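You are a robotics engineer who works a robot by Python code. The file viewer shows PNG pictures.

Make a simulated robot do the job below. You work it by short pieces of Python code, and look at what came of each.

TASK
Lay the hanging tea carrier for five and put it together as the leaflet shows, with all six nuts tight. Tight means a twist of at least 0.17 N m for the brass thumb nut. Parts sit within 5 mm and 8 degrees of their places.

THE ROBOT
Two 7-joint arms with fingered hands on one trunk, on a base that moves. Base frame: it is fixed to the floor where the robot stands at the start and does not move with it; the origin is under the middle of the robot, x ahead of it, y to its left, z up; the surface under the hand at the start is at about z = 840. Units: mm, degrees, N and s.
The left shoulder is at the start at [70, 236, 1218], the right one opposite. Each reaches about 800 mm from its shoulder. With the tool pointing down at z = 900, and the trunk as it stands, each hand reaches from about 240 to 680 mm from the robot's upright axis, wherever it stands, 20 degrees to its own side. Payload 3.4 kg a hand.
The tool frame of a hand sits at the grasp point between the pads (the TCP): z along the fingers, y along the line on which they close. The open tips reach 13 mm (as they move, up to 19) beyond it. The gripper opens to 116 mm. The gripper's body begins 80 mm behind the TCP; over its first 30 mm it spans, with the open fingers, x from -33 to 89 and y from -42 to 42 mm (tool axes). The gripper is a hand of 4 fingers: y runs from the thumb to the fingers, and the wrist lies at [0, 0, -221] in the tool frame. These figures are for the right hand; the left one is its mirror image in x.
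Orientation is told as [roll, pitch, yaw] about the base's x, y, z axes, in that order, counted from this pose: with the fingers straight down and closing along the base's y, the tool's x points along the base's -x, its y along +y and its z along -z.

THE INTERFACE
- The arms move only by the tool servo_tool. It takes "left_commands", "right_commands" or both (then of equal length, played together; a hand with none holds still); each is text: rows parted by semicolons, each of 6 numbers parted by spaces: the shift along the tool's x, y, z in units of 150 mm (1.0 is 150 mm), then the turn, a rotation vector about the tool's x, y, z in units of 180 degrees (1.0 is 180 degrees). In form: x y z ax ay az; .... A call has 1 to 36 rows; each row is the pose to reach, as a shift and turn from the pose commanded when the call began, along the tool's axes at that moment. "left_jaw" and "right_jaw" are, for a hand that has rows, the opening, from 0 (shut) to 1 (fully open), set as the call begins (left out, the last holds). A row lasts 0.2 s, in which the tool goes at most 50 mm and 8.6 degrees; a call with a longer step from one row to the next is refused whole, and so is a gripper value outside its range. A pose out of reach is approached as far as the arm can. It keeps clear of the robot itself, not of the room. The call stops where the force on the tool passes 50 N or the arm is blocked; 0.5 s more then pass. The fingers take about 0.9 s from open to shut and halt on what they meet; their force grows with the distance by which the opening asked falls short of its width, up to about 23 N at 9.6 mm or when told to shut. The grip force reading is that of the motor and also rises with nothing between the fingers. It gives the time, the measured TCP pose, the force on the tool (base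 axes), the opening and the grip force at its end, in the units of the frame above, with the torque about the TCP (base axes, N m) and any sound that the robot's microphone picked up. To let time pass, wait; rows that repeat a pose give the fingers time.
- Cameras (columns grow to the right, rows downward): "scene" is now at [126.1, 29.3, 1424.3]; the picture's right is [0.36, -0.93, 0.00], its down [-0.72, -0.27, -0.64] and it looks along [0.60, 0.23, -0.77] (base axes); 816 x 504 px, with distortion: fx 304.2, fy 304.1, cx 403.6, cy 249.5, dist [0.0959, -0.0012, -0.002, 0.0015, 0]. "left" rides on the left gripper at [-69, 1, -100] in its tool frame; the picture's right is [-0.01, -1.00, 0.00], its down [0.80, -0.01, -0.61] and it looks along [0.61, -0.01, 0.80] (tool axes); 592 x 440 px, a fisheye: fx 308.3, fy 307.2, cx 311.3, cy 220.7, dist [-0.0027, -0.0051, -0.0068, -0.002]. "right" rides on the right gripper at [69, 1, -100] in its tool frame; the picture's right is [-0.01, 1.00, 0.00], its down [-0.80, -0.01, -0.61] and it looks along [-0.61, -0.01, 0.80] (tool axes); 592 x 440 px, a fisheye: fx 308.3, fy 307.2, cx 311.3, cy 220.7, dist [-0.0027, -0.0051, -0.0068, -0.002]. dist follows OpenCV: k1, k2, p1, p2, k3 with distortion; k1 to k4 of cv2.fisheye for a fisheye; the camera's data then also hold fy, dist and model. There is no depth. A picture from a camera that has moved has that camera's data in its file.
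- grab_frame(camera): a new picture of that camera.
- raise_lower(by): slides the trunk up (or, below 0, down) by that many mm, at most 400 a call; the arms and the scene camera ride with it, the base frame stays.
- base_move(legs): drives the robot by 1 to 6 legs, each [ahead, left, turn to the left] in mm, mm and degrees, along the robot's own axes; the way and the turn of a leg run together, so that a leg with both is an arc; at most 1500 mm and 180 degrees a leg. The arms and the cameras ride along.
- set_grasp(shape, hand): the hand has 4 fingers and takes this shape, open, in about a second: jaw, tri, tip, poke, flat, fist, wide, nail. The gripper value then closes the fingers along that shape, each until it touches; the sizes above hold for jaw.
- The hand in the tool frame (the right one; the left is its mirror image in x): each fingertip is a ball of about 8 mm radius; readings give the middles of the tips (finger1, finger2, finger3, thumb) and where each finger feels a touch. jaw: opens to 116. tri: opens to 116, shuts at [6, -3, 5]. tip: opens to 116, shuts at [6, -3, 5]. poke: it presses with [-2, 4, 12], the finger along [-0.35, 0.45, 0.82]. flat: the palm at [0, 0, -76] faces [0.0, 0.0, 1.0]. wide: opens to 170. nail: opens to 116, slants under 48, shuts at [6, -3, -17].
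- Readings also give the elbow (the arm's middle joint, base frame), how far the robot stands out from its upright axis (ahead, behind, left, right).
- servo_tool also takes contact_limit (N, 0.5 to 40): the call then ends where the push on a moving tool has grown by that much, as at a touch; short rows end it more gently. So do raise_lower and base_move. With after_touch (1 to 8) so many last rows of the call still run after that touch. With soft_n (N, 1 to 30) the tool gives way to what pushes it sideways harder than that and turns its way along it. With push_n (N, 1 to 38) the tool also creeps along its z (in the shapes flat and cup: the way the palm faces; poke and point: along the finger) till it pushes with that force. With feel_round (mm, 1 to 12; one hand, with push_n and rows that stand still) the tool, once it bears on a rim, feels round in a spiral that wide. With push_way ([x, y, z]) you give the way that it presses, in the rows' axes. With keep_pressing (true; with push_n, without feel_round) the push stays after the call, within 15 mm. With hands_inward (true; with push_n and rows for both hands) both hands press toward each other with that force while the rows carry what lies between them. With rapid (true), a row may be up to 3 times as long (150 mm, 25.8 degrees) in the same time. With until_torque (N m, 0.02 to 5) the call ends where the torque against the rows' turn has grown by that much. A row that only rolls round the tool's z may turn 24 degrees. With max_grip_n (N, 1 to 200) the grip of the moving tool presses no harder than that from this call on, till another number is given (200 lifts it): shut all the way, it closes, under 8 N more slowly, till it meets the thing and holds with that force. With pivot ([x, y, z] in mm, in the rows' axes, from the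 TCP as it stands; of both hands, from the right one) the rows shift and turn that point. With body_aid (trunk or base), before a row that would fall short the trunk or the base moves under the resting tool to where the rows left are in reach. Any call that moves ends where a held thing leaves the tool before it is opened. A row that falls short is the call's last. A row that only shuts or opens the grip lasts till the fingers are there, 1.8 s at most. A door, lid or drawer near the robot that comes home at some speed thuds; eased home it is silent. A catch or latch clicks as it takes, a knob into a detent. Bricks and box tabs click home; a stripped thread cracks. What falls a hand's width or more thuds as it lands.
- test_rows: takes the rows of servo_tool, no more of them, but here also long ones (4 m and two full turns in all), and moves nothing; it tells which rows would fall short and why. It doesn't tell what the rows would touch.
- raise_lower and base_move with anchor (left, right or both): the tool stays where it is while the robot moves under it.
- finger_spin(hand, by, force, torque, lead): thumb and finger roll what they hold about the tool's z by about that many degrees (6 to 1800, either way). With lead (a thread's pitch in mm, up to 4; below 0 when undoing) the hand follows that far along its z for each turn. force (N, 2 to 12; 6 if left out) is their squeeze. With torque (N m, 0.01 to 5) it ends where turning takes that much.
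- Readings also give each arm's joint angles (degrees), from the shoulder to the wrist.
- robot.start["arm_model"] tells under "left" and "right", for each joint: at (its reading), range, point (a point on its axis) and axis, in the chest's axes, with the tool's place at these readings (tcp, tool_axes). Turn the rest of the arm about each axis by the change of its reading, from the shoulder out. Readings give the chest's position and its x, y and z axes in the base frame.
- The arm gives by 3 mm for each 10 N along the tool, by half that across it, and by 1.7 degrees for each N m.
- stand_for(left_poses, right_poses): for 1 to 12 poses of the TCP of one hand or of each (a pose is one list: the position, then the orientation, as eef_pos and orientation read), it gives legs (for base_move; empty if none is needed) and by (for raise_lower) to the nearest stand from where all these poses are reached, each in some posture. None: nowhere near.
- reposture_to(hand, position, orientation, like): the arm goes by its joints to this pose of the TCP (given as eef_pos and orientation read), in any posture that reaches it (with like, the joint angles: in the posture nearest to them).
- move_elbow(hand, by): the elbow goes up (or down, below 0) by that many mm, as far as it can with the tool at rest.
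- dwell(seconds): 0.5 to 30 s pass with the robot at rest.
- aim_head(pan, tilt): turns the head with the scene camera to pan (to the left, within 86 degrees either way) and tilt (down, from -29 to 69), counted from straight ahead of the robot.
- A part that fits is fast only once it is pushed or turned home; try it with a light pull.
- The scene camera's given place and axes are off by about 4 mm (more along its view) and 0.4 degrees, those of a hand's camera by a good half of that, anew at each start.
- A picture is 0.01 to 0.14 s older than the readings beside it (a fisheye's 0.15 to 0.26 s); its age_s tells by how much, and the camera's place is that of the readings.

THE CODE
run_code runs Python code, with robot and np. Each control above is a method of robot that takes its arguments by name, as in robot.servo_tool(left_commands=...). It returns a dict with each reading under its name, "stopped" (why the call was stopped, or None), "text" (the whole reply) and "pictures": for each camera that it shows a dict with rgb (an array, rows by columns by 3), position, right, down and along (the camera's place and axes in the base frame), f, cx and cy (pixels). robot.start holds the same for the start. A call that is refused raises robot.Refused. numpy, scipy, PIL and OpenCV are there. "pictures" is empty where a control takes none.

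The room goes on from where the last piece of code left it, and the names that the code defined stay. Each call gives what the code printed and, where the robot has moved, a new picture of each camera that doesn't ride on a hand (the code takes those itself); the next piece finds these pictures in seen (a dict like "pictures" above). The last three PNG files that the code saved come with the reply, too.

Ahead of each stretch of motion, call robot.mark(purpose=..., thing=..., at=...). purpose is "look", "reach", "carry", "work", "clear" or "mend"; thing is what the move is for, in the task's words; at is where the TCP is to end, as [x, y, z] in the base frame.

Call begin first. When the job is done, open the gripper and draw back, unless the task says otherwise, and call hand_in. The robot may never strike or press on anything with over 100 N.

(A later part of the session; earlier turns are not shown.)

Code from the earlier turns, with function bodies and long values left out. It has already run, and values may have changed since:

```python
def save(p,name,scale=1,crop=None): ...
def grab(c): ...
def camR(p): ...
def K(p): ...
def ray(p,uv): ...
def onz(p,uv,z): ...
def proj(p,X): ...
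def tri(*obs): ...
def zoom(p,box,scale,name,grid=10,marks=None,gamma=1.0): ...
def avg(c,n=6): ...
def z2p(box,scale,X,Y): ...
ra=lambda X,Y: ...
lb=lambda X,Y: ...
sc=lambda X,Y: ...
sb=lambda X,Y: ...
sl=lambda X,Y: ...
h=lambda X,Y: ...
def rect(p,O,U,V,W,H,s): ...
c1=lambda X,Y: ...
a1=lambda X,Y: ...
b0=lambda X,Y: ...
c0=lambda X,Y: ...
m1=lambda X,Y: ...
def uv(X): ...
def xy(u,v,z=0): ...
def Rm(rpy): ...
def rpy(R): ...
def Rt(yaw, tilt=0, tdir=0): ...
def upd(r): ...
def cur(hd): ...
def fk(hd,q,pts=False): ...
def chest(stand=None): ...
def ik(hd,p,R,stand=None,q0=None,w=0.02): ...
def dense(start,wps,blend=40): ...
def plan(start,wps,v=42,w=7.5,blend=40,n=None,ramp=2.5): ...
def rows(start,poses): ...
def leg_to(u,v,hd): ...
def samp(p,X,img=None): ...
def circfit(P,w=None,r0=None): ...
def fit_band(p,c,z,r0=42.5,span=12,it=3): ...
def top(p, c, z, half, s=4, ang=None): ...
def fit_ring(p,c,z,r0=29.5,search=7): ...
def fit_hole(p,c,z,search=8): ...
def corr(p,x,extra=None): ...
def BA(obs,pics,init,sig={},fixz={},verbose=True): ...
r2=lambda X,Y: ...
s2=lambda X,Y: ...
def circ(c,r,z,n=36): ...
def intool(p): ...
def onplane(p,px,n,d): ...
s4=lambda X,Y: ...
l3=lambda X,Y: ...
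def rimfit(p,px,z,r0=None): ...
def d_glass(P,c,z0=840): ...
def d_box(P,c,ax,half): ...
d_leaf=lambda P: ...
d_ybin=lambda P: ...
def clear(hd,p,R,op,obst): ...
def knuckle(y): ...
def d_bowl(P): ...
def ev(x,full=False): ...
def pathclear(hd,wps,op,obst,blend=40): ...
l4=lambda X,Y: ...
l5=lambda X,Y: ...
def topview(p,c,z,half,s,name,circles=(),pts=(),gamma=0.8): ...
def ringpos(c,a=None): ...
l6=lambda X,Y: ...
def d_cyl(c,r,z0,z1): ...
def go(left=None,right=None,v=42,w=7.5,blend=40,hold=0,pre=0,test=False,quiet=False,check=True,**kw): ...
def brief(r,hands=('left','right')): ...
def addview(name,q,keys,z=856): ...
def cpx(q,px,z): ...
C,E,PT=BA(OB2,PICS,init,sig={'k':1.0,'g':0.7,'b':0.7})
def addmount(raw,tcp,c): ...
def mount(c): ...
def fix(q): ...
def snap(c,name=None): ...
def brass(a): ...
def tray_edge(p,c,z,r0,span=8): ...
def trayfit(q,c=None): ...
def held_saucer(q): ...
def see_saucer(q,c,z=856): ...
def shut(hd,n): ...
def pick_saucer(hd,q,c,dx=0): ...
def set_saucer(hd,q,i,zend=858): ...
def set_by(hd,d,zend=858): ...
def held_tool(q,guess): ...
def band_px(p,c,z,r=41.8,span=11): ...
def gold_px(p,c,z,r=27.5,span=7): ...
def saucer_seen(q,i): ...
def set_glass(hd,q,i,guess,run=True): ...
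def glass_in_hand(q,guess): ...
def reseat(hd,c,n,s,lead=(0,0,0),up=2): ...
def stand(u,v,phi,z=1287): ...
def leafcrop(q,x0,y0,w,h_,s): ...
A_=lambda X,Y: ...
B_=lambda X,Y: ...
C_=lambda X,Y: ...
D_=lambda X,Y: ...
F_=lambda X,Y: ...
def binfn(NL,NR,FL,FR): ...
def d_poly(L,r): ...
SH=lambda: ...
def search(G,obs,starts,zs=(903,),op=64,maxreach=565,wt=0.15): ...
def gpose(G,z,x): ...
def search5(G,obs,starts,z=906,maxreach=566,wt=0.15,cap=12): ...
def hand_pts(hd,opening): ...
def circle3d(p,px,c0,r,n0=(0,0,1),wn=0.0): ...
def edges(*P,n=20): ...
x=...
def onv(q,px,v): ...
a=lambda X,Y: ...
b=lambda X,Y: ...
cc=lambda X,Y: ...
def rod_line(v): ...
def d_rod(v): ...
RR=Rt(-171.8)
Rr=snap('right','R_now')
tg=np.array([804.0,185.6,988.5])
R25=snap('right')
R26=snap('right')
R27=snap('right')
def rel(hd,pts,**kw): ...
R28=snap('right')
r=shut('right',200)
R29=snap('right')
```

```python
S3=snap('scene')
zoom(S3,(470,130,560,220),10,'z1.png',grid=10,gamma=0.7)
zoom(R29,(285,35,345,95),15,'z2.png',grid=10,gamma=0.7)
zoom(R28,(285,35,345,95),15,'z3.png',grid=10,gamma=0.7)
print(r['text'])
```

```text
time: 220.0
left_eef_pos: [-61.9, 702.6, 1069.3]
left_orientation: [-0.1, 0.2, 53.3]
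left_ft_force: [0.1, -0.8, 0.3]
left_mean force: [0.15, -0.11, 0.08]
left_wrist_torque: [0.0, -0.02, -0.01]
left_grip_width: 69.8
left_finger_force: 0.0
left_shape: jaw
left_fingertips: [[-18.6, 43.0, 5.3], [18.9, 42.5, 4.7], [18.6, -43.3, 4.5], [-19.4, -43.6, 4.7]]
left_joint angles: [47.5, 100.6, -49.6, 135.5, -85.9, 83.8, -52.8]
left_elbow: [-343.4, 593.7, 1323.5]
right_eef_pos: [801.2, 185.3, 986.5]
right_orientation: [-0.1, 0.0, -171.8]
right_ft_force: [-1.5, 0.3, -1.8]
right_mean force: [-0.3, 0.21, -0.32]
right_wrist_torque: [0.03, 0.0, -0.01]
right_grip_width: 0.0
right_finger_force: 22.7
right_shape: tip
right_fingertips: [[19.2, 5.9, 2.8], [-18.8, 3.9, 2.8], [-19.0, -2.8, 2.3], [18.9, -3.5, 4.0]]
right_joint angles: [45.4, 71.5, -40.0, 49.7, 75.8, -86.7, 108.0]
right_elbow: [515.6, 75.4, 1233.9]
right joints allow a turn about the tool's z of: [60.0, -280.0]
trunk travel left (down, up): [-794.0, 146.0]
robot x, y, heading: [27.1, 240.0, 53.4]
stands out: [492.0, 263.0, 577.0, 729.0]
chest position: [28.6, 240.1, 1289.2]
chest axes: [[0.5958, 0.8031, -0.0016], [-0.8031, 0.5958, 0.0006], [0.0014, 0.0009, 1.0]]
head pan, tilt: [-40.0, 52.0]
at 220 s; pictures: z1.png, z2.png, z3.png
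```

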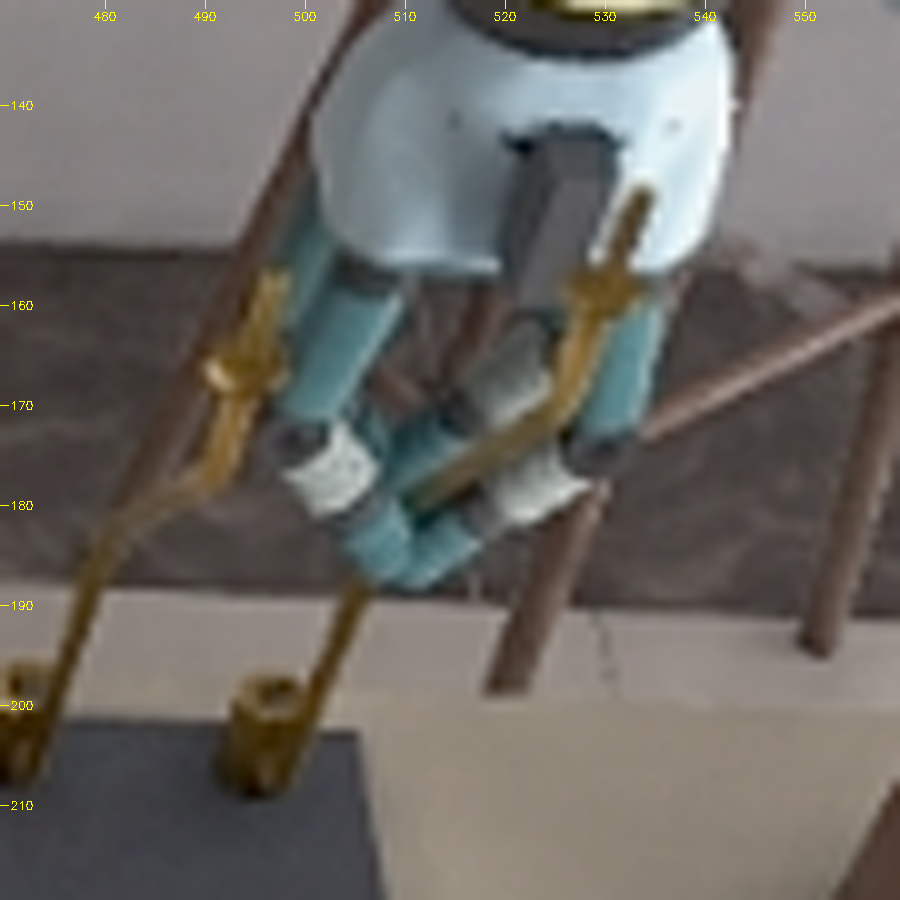

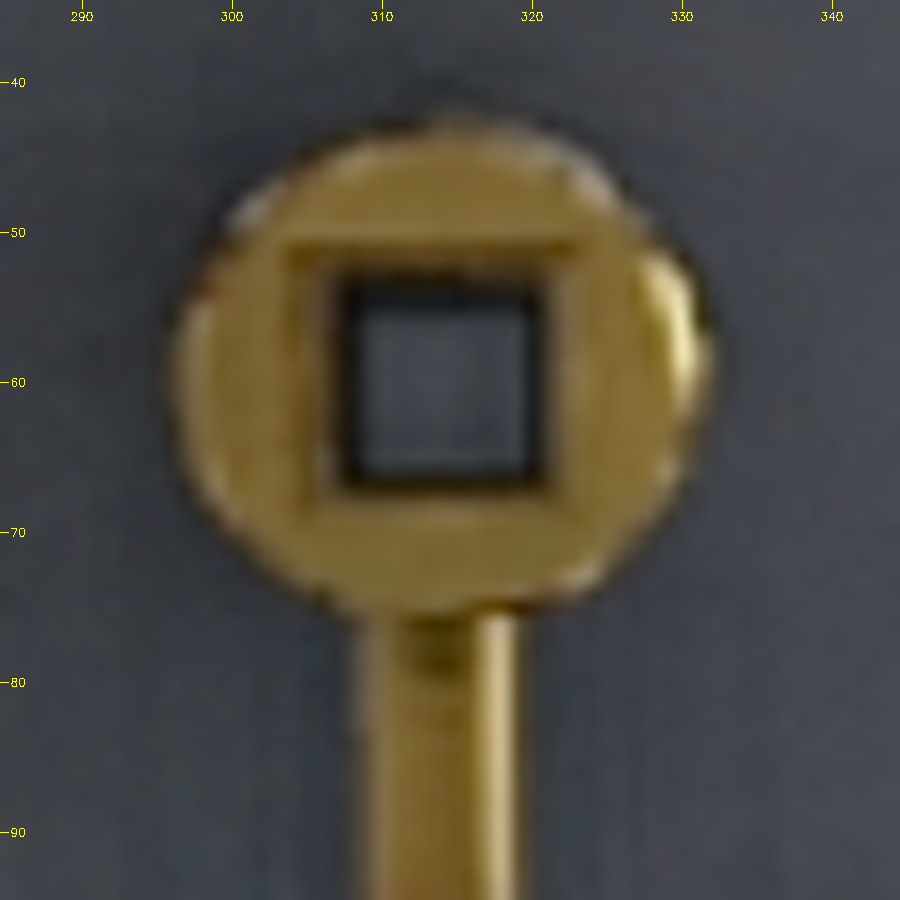

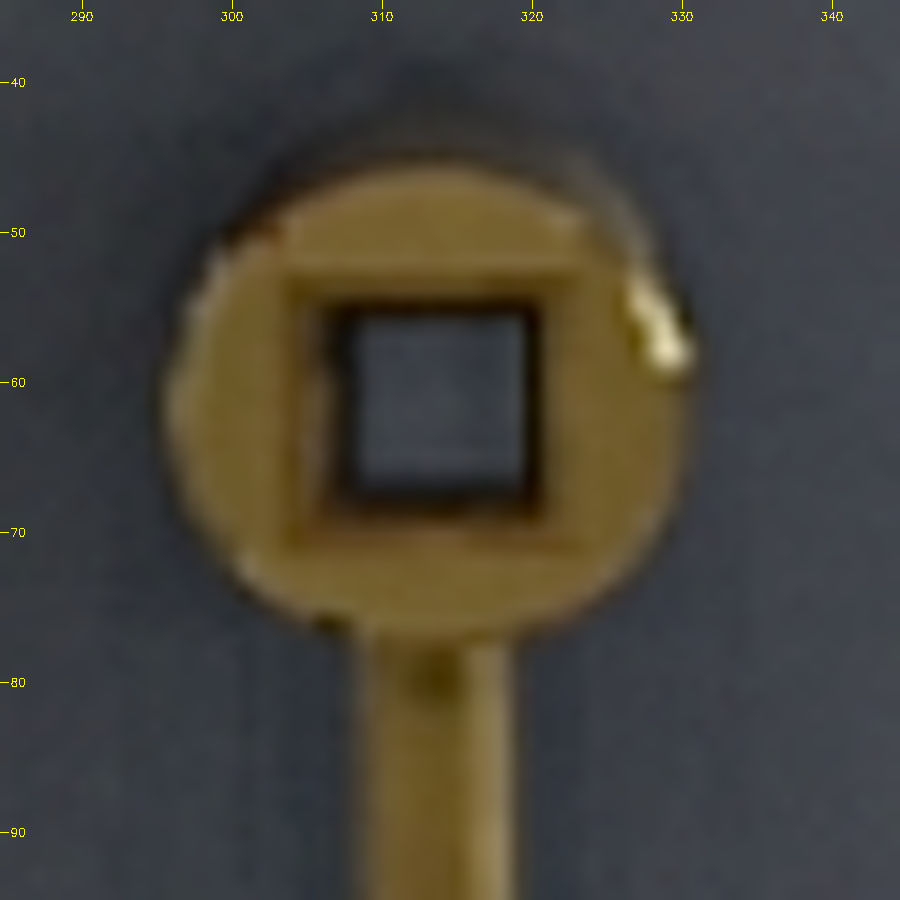

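```python
robot.mark(purpose='mend',thing='first rod',at=[803.5,185.6,998.5])
r=rel('right',[(1,0,3),(2,0,6),(2,0,6),(2,0,3),(2,0,-2),(2,0,-8),(2,0,-12),(2,0,-12),(2,0,-12),(2,0,-12)])
print(r['right_fingertips'], r.get('right_touch'), r.get('right_mean force'))
R30=snap('right'); S4=snap('scene'); save(R30,'R30.png',2)
zoom(S4,(470,120,560,210),10,'z1.png',grid=10,gamma=0.7)
```

```text
right pos [801.9, 183.5, 992.8] rpy [0.1, 0.1, -172.0] F [-15.0, -2.7, -20.9] T [0.03, -0.23, 0.0] w 0.0 gf 23.1 q [46, 72, -40, 50, 75, -88, 108]
  t 222.1 chest z 1290.2 ['right_touch: [-, [-15.1, 3.0, -3.0], [-15.0, -0.3, -2.9], -]']
[[19.2, 5.9, 2.8], [-18.5, 4.0, 3.6], [-18.7, -2.6, 3.0], [18.9, -3.5, 4.0]] [None, [-15.1, 3.0, -3.0], [-15.0, -0.3, -2.9], None] [-12.59, -1.52, -17.48]
at 222 s; pictures: scene, R30.png, z1.png
```

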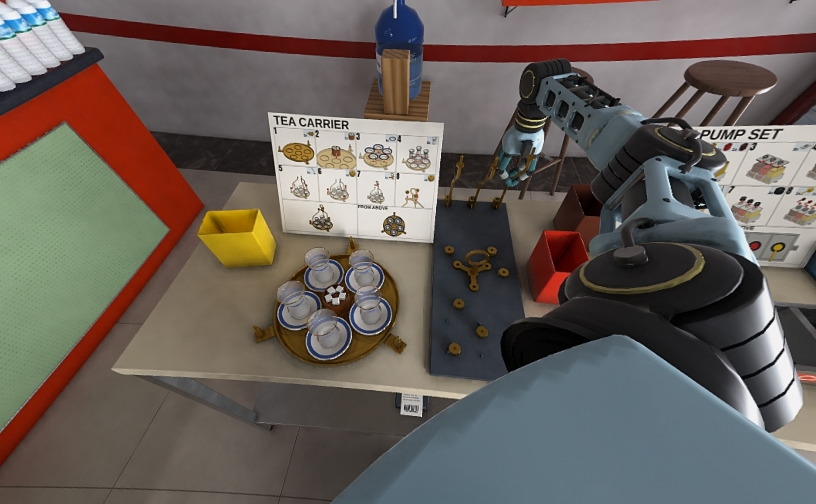

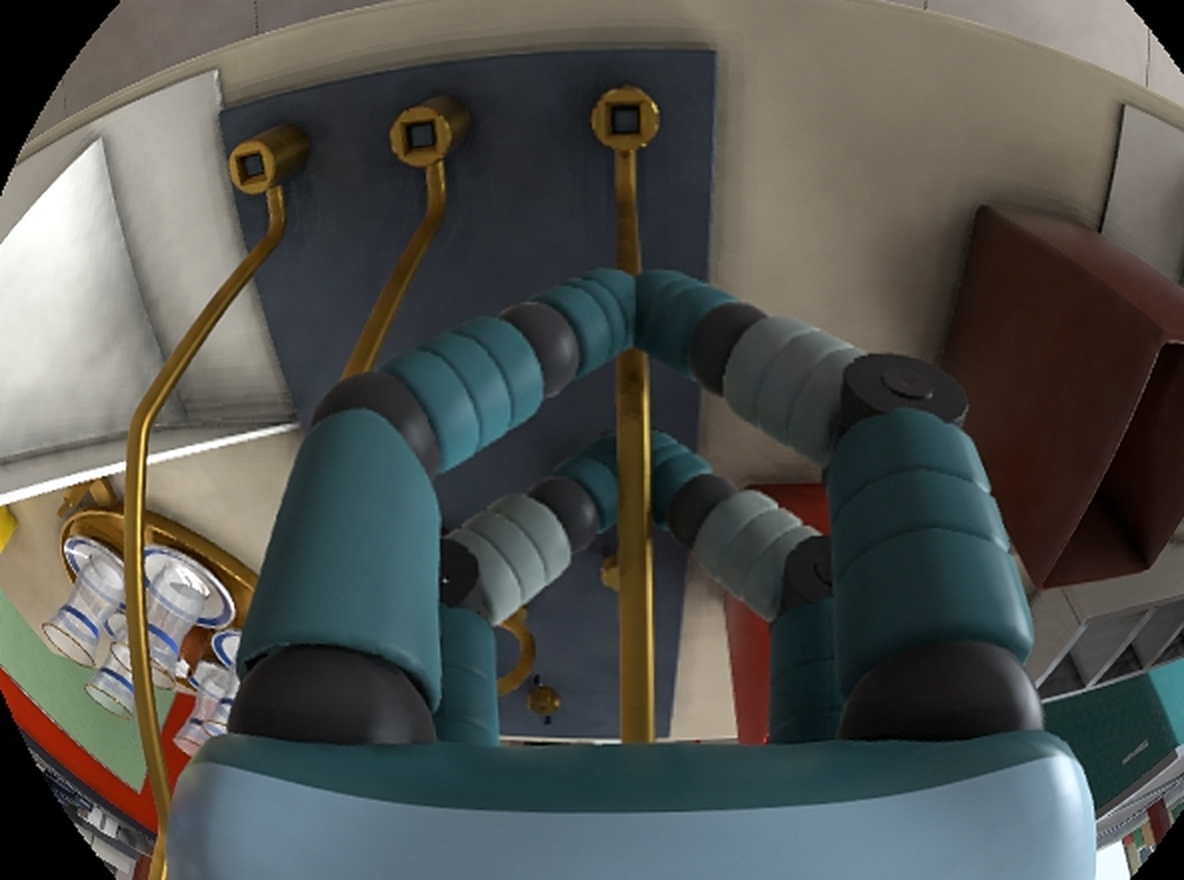

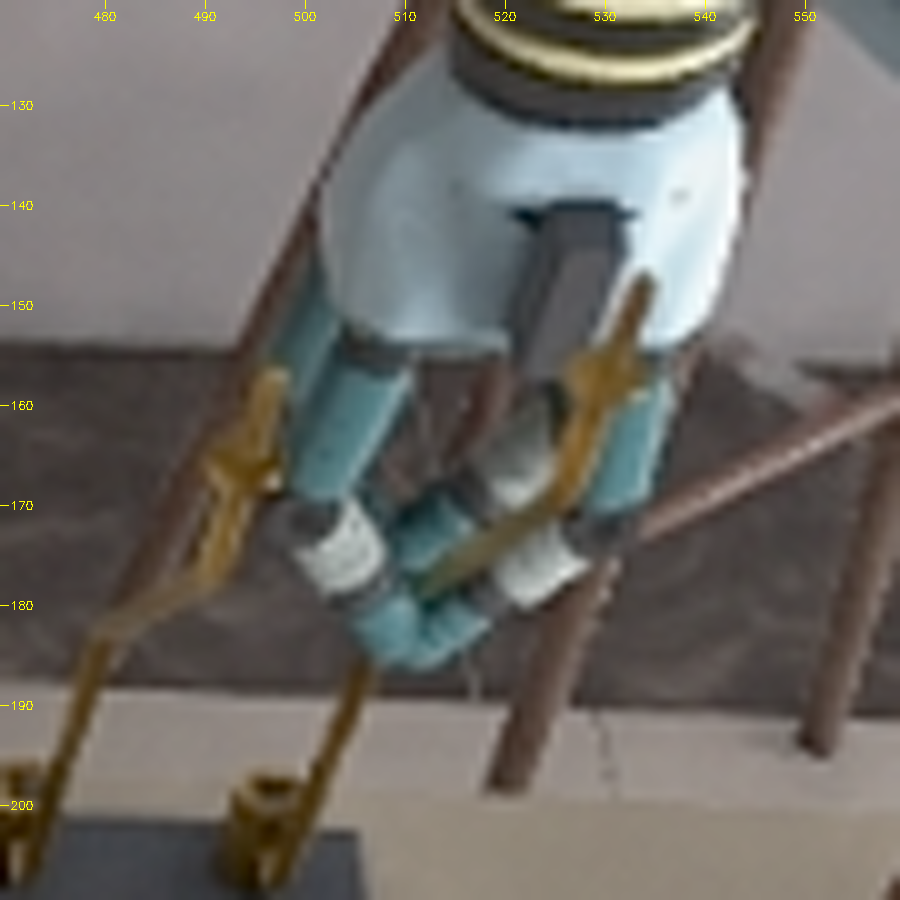

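```python
q=robot.grab_frame(camera='right')
print({k:v for k,v in q.items() if k not in('pictures','text')})
r=rel('right',[(-0.5,0,2),(-1,0,4),(-1,0,4),(-1,0,4),(-1,0,4),(-1,0,4)])
print(r['right_fingertips'], r.get('right_touch'), r.get('right_mean force'))
r=rel('right',[(-1,0,3),(-2,0,6),(-2,0,6)])
print(r['right_fingertips'], r.get('right_touch'), r.get('right_mean force'))
S4=snap('scene')
zoom(S4,(470,120,560,210),10,'z1.png',grid=10,gamma=0.7)
```

```text
{'stopped': None, 'taken': ''}
right pos [801.4, 184.8, 992.7] rpy [0.0, 0.0, -172.0] F [-8.8, -1.1, -4.5] T [0.02, -0.08, -0.04] w 0.0 gf 23.2 q [46, 72, -40, 50, 75, -88, 108]
  t 224.7 chest z 1289.0 []
[[18.7, 5.0, 2.2], [-18.5, 4.0, 3.6], [-18.6, -1.9, 2.1], [18.9, -3.5, 4.0]] None [-7.64, -1.72, -4.39]
right pos [801.0, 185.0, 990.9] rpy [-0.1, 0.0, -172.0] F [-2.7, -0.2, -1.6] T [-0.01, 0.02, -0.02] w 0.0 gf 23.2 q [45, 72, -40, 50, 76, -87, 108]
  t 225.6 chest z 1290.9 []
[[18.7, 5.0, 2.2], [-18.8, 5.2, 3.9], [-19.6, -1.0, 1.7], [18.9, -3.5, 4.0]] None None
at 226 s; pictures: scene, z1.png
```

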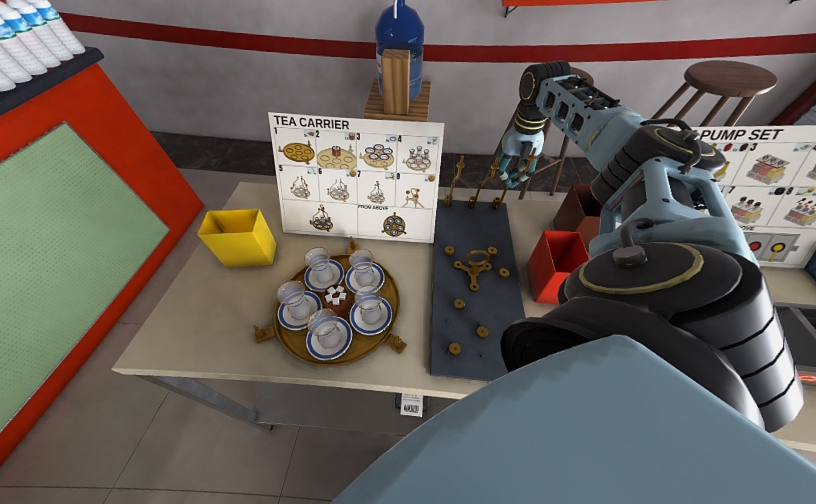

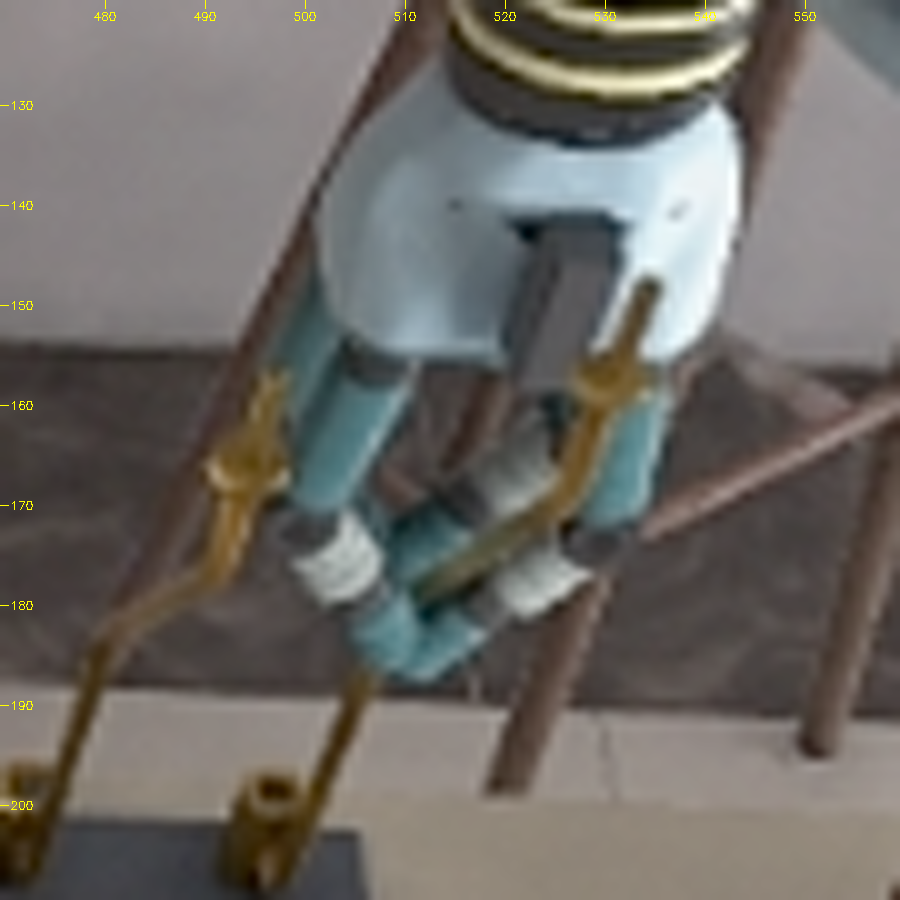

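```python
robot.mark(purpose='mend',thing='first rod',at=[801.0,185.0,1020.0])
r=rel('right',[(0,0,0),(0,0,0),(0,0,-6),(0,0,-18),(0,0,-28),(0,0,-31)],right_jaw=30/116)
r=robot.set_grasp(shape='nail',hand='right'); upd(r); brief(r,('right',)); print(r['right_fingertips'])
r=rel('right',[(0,0,0)],right_jaw=20/116); print(r['right_fingertips'])
R31=snap('right'); save(R31,'R31.png',2)
S4=snap('scene')
zoom(S4,(470,110,560,200),10,'z1.png',grid=10,gamma=0.7)
zoom(R31,(220,110,410,300),5,'z2.png',grid=10,gamma=0.7)
```

```text
right pos [800.8, 184.7, 1021.2] rpy [-0.1, 0.0, -172.0] F [-1.2, -0.8, 0.4] T [0.01, 0.0, 0.04] w 29.3 gf 0.1 q [48, 73, -38, 52, 75, -91, 109]
  t 227.8 chest z 1290.9 []
right pos [800.8, 184.7, 1021.2] rpy [-0.1, 0.0, -172.0] F [-0.6, 0.1, -0.2] T [0.04, -0.01, 0.02] w 114.9 gf 0.1 q [48, 73, -38, 52, 75, -92, 109]
  t 228.7 chest z 1290.9 []
[[18.8, 64.5, 4.8], [-17.7, 63.6, 5.1], [-18.8, -64.3, 5.6], [19.1, -65.0, 4.6]]
right pos [800.8, 184.6, 1021.2] rpy [-0.1, 0.0, -172.0] F [0.0, 0.1, -0.2] T [0.0, 0.0, 0.01] w 19.9 gf 0.1 q [48, 73, -38, 52, 75, -92, 109]
  t 231.0 chest z 1290.9 []
[[18.6, 17.3, -18.6], [-18.4, 17.4, -17.6], [-18.9, -16.4, -17.9], [18.9, -18.1, -18.3]]
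at 231 s; pictures: scene, R31.png, z1.png, z2.png
```

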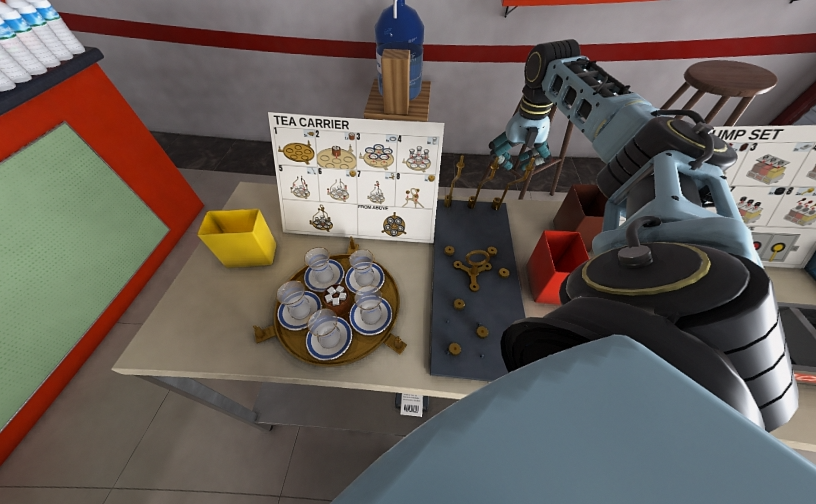

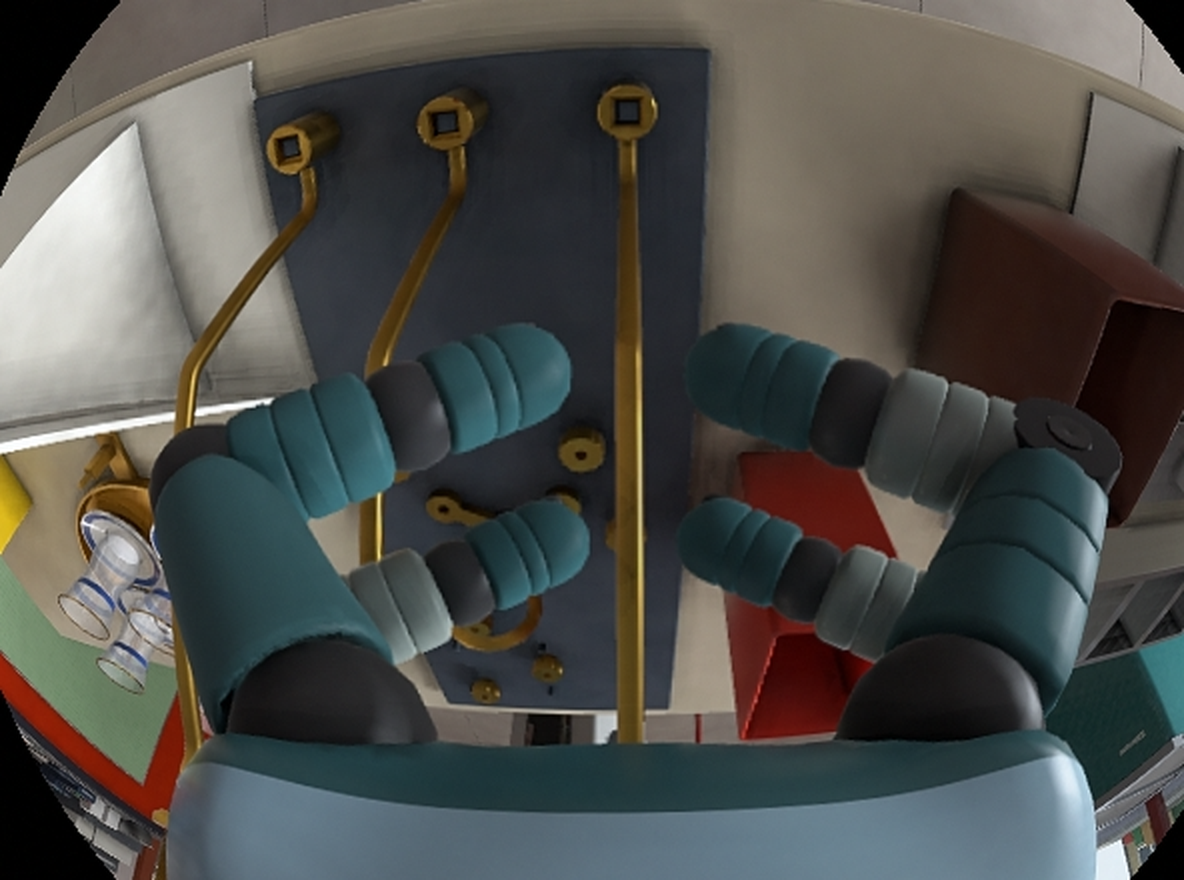

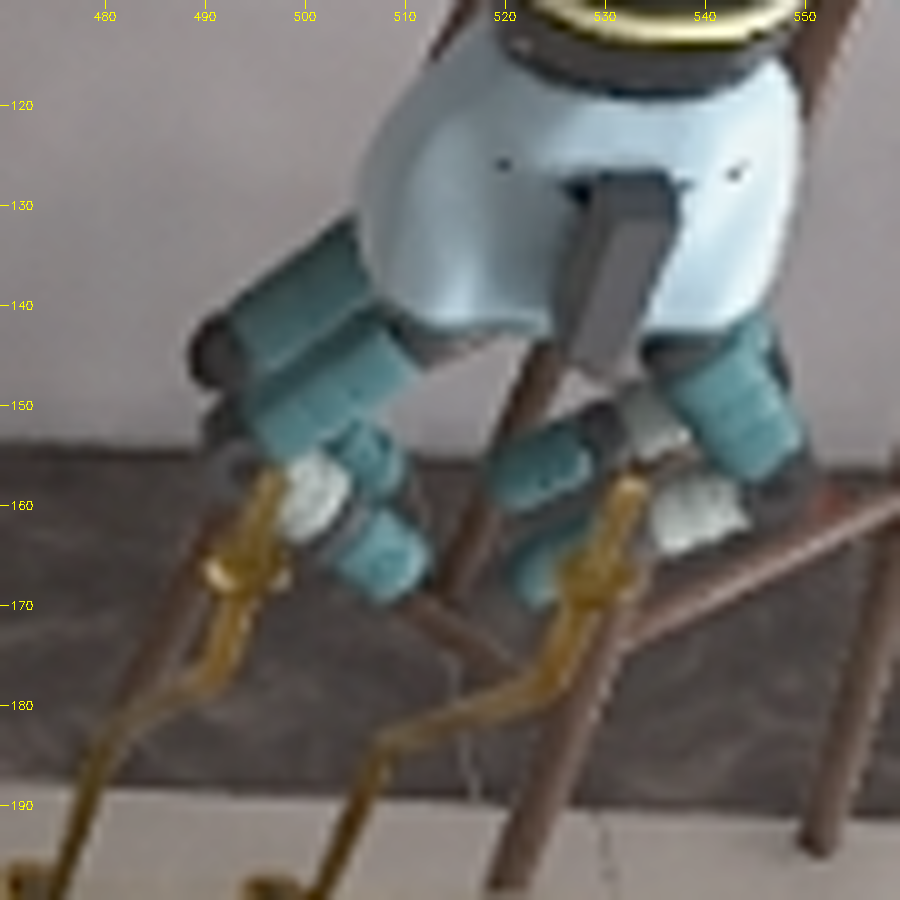

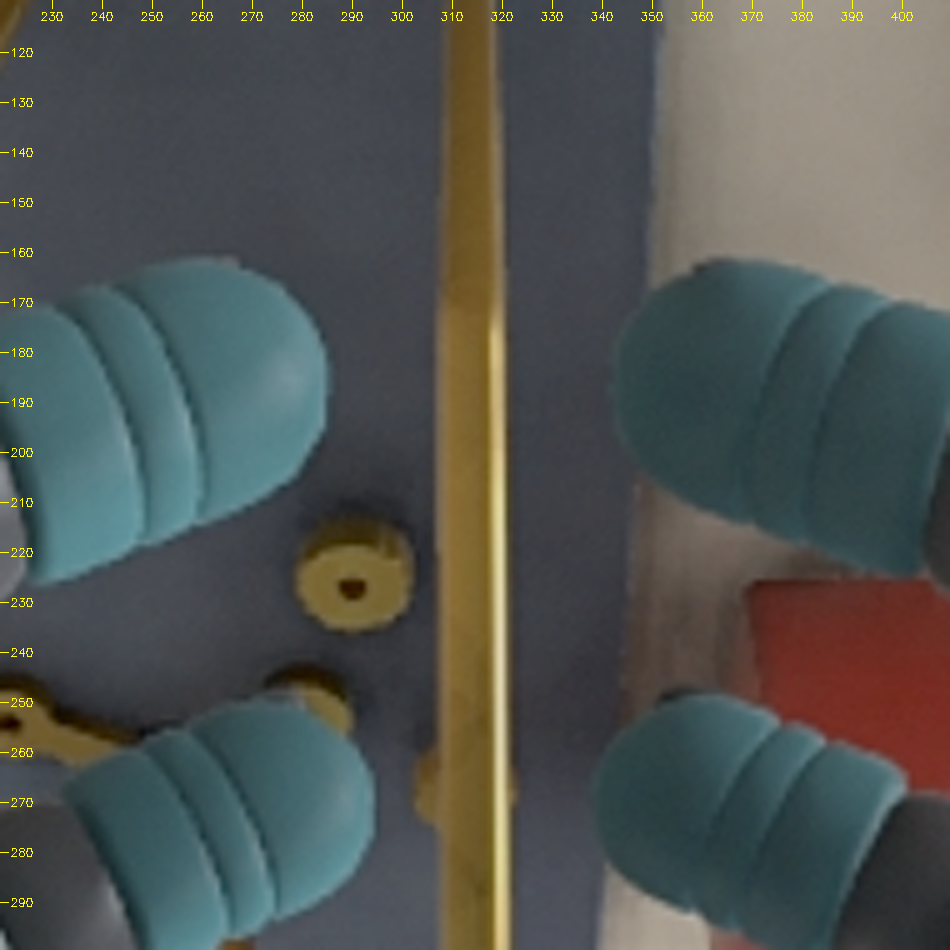

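```python
import cv2
from scipy.optimize import least_squares
from scipy.spatial.transform import Rotation as Rot
def patchshift(A,B,c,z,half=12,s=6):
    a=top(A,c,z,half,s); b=top(B,c,z,half,s)
    if isinstance(a,tuple): a=a[0]; b=b[0]
    ga=cv2.cvtColor(np.asarray(a,np.uint8),cv2.COLOR_RGB2GRAY).astype(np.float32); gb=cv2.cvtColor(np.asarray(b,np.uint8),cv2.COLOR_RGB2GRAY).astype(np.float32)
    W=np.eye(2,3,dtype=np.float32)
    try:
        cc,W=cv2.findTransformECC(ga,gb,W,cv2.MOTION_TRANSLATION,(3,100,1e-5),None,5)
    except Exception as e: return None
    return W[:,2]/s,cc
t=top(R25,xy(526.7,137.5)[:2],883,12,6); print(type(t), getattr(t,'shape',None))
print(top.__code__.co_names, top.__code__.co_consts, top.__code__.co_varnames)
feats=[(xy(525.5,136)[:2],883,11),(xy(525.5,205)[:2],883,11),(np.array(PT['nE'][:2]),867.5,15)]
for nm,B in [('R26',R26),('R28',R28),('R29',R29),('Rr',Rr),('R27',R27),('R31',R31)]:
    print(nm,np.round(uv(B['tcp'][0]),1),[None if (x:=patchshift(R25,B,c,z,hf)) is None else (np.round(x[0],2).tolist(),round(x[1],2)) for c,z,hf in feats])
print(np.round(uv(R25['tcp'][0]),1))
```

```text
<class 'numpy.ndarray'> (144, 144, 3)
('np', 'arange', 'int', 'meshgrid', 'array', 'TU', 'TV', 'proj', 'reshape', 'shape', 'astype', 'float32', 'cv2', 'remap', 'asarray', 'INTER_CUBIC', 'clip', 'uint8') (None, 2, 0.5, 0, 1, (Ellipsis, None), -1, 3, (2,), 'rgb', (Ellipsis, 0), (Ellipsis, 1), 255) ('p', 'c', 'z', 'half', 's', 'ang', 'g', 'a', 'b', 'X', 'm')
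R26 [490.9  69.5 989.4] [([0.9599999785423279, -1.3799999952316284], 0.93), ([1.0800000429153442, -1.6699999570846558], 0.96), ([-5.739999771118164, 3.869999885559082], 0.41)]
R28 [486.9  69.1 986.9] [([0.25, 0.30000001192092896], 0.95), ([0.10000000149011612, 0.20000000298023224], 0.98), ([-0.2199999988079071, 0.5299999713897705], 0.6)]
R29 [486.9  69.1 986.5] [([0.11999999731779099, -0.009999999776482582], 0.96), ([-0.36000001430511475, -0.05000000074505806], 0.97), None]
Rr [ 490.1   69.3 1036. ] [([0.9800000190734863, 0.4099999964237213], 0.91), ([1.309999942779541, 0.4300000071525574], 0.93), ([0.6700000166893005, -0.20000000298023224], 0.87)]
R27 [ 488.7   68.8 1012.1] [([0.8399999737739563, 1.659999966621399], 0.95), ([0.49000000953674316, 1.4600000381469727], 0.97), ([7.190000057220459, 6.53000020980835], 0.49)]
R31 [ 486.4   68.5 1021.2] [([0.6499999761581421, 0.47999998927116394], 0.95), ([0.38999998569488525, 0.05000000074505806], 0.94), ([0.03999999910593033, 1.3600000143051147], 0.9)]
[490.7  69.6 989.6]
at 231 s; pictures: none, as the robot has not moved
```

```python
tg=xy(489.1,69.3,988.5)
robot.mark(purpose='mend',thing='first rod',at=[float(x) for x in tg])
r=robot.set_grasp(shape='tip',hand='right'); upd(r)
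r=go(right=[(tg,RR)],v=14,pre=3,right_jaw=20/116)
print(r['right_fingertips'])
R32=snap('right'); save(R32,'R32.png',2)
print(np.round(uv(R32['tcp'][0]),1),[None if (x:=patchshift(R25,R32,c,z,hf)) is None else (np.round(x[0].astype(float),2).tolist(),round(x[1],2)) for c,z,hf in feats])
```

```text
right pos [802.9, 185.9, 987.8] rpy [-0.1, -0.1, -172.0] F [0.4, -0.4, -0.4] T [0.0, -0.02, 0.0] w 18.3 gf 0.1 q [46, 70, -39, 48, 74, -88, 107]
  t 235.3 chest z 1290.9 []
[[19.1, 18.2, 5.0], [-18.8, 17.4, 5.2], [-19.5, -18.7, 5.0], [19.5, -18.1, 4.5]]
[488.7  69.5 987.8] [([1.02, -0.18], 0.95), ([1.53, -0.56], 0.96), ([-0.26, -1.11], 0.67)]
at 235 s; pictures: scene, R32.png
```

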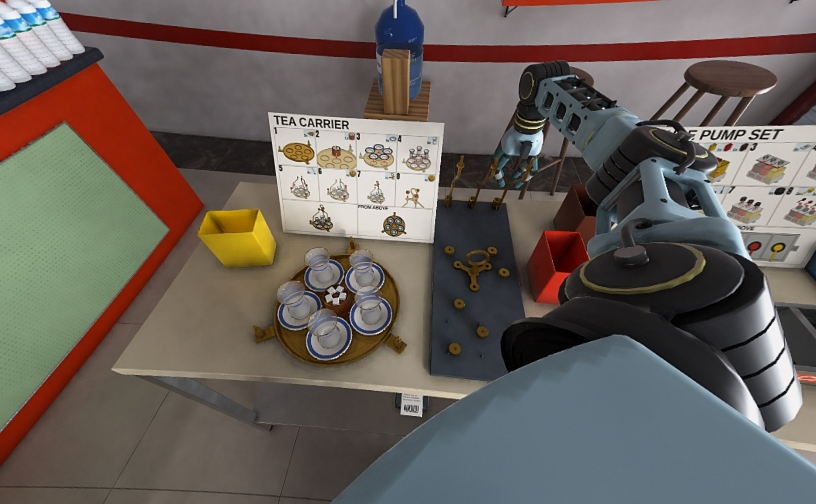

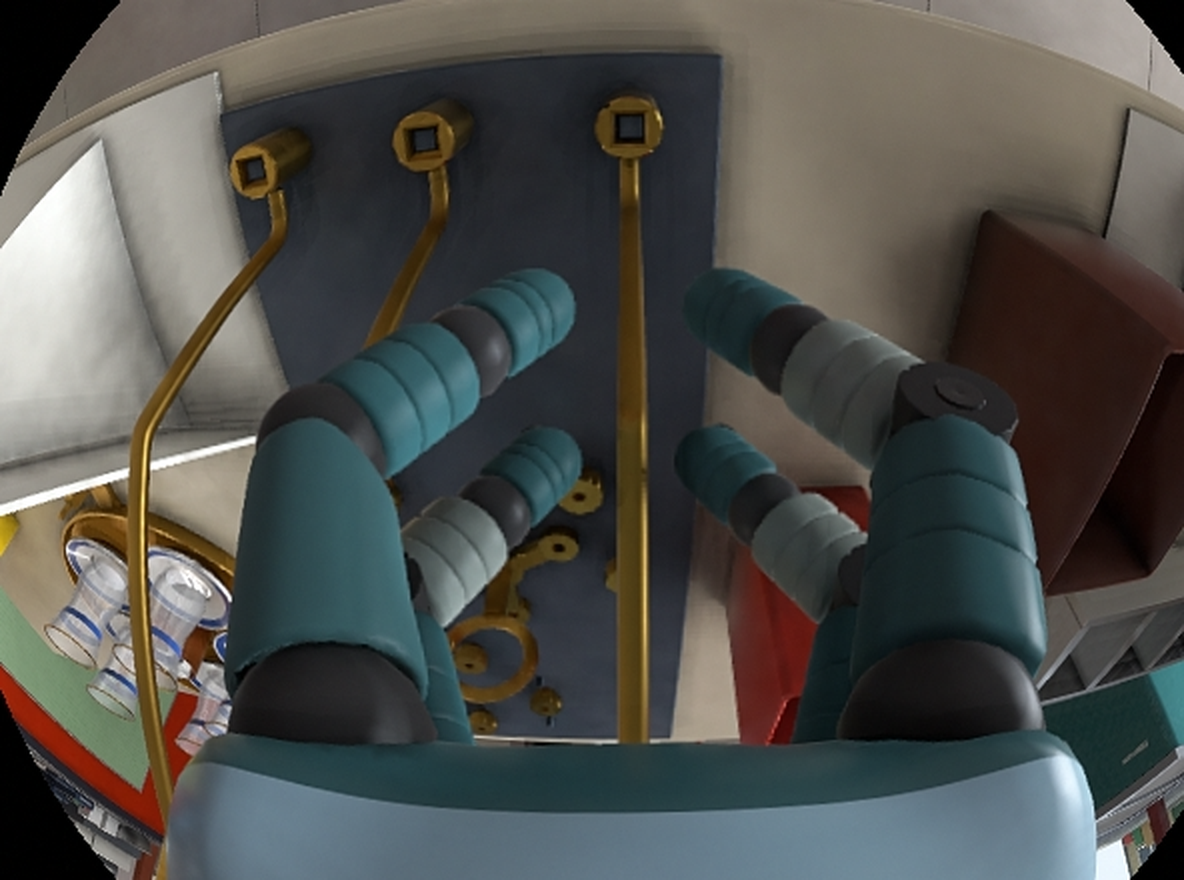

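```python
r=rel('right',[(0.2,0.3,-0.4)]*7,right_jaw=0.0,max_grip_n=200)
print(r['right_fingertips'], r.get('right_touch'), r.get('right_mean force'))
R33=snap('right')
zoom(R33,(270,190,360,280),10,'z1.png',grid=10,gamma=0.7)
S4=snap('scene')
zoom(S4,(470,120,560,210),10,'z2.png',grid=10,gamma=0.7)
def pinch(r,i=1,j=2):
    T=r['right_fingertips']; C=r.get('right_touch')
    if not C or C[i] is None or C[j] is None: return None
    n=np.array([0.701,0,-0.713])
    return [round(float((np.array(C[k])-np.array(T[k]))@n),2) for k in (i,j)]
print('deep by',pinch(r))
```

```text
right pos [804.1, 185.5, 988.3] rpy [-0.1, 0.0, -172.0] F [-0.7, 0.1, -0.6] T [0.01, 0.0, -0.02] w 0.1 gf 22.8 q [46, 70, -39, 48, 74, -88, 107]
  t 237.5 chest z 1290.9 ['right_touch: [-, [-17.4, 2.3, 5.0], [-17.9, -4.1, 4.9], -]']
[[19.6, 5.6, 4.1], [-19.0, 8.5, 5.7], [-18.5, -8.0, 5.3], [19.0, -3.3, 3.0]] [None, [-17.4, 2.3, 5.0], [-17.9, -4.1, 4.9], None] [0.0, 0.11, -0.58]
deep by [1.62, 0.71]
at 238 s; pictures: scene, z1.png, z2.png
```

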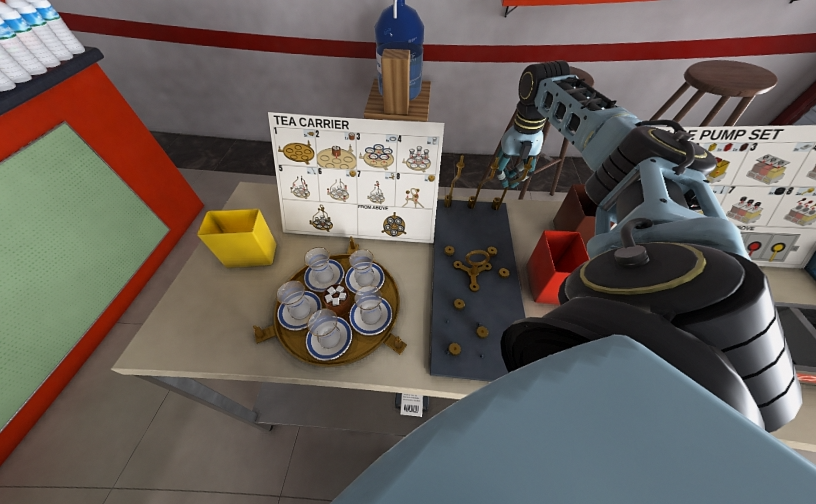

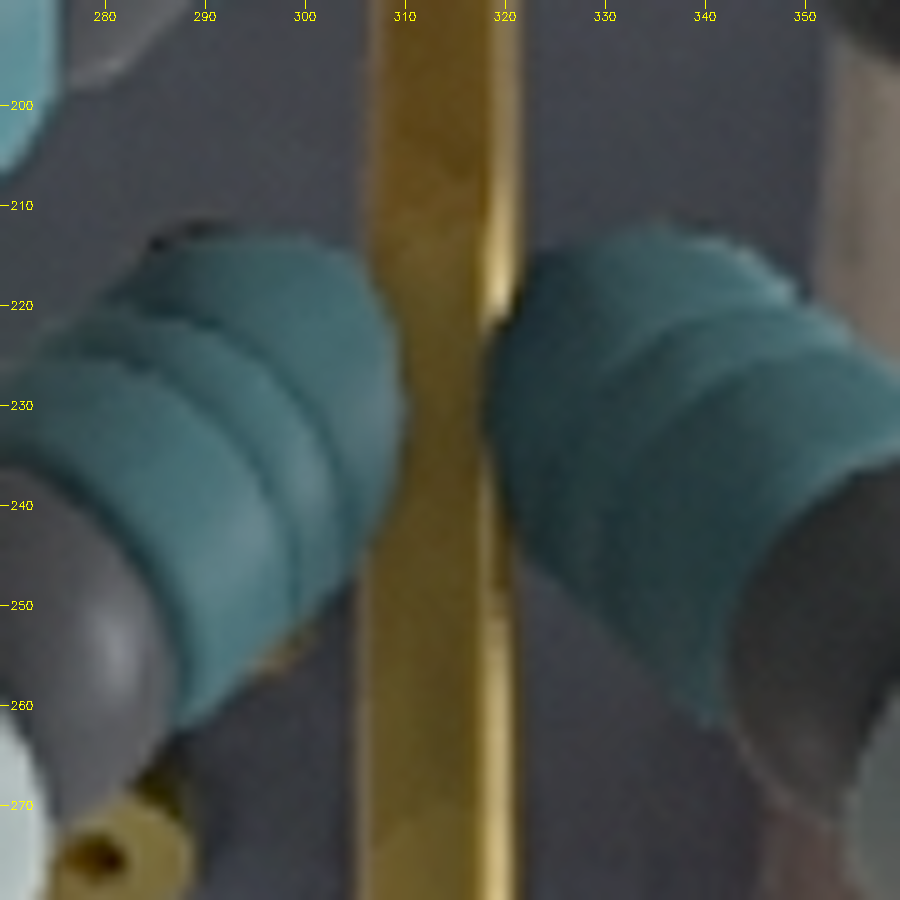

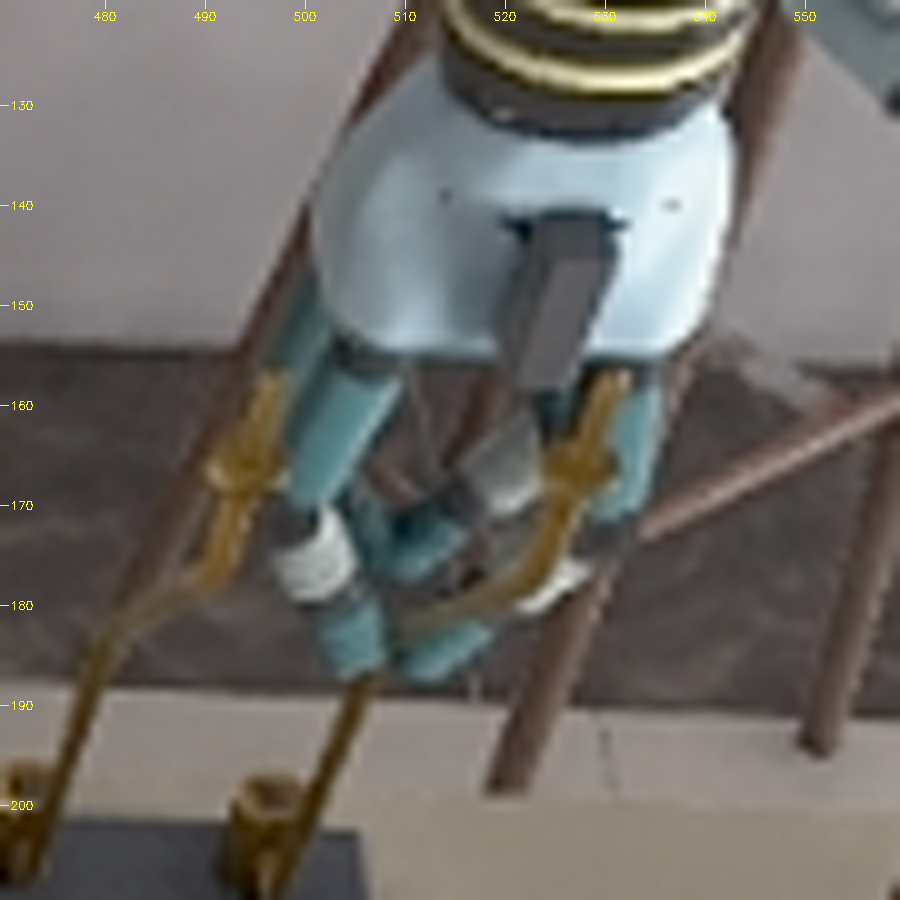

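```python
robot.mark(purpose='carry',thing='first rod',at=[809.0,186.2,1009.0])
r=rel('right',[(2,0,-0.6),(4.5,0,-1.8),(5,0,-4),(5,0,-8),(5,0,-13),(5,0,-18),(5,0,-21),(5,0,-21),(5,0,-21),(5,0,-21)],contact_limit=5)
print(r['stopped'],r['right_fingertips'], r.get('right_touch'), r.get('right_mean force'))
print('deep by',pinch(r))
R34=snap('right'); save(R34,'R34.png',2)
zoom(R34,(270,190,360,280),10,'z1.png',grid=10,gamma=0.7)
S4=snap('scene')
zoom(S4,(470,120,560,210),10,'z2.png',grid=10,gamma=0.7)
```

```text
right pos [807.7, 186.2, 1009.2] rpy [0.0, -0.2, -171.4] F [-0.5, 0.0, -1.7] T [-0.01, -0.01, -0.01] w 0.1 gf 23.1 q [50, 70, -39, 47, 72, -91, 106]
  t 239.7 chest z 1289.8 ['right_touch: [-, [-18.3, 2.9, 5.0], [-18.6, -3.4, 5.3], -]']
None [[19.6, 5.6, 4.1], [-19.0, 8.5, 5.7], [-18.5, -8.0, 5.3], [19.0, -3.3, 3.0]] [None, [-18.3, 2.9, 5.0], [-18.6, -3.4, 5.3], None] [0.2, -0.22, -1.41]
deep by [0.99, -0.07]
at 240 s; pictures: scene, R34.png, z1.png, z2.png
```

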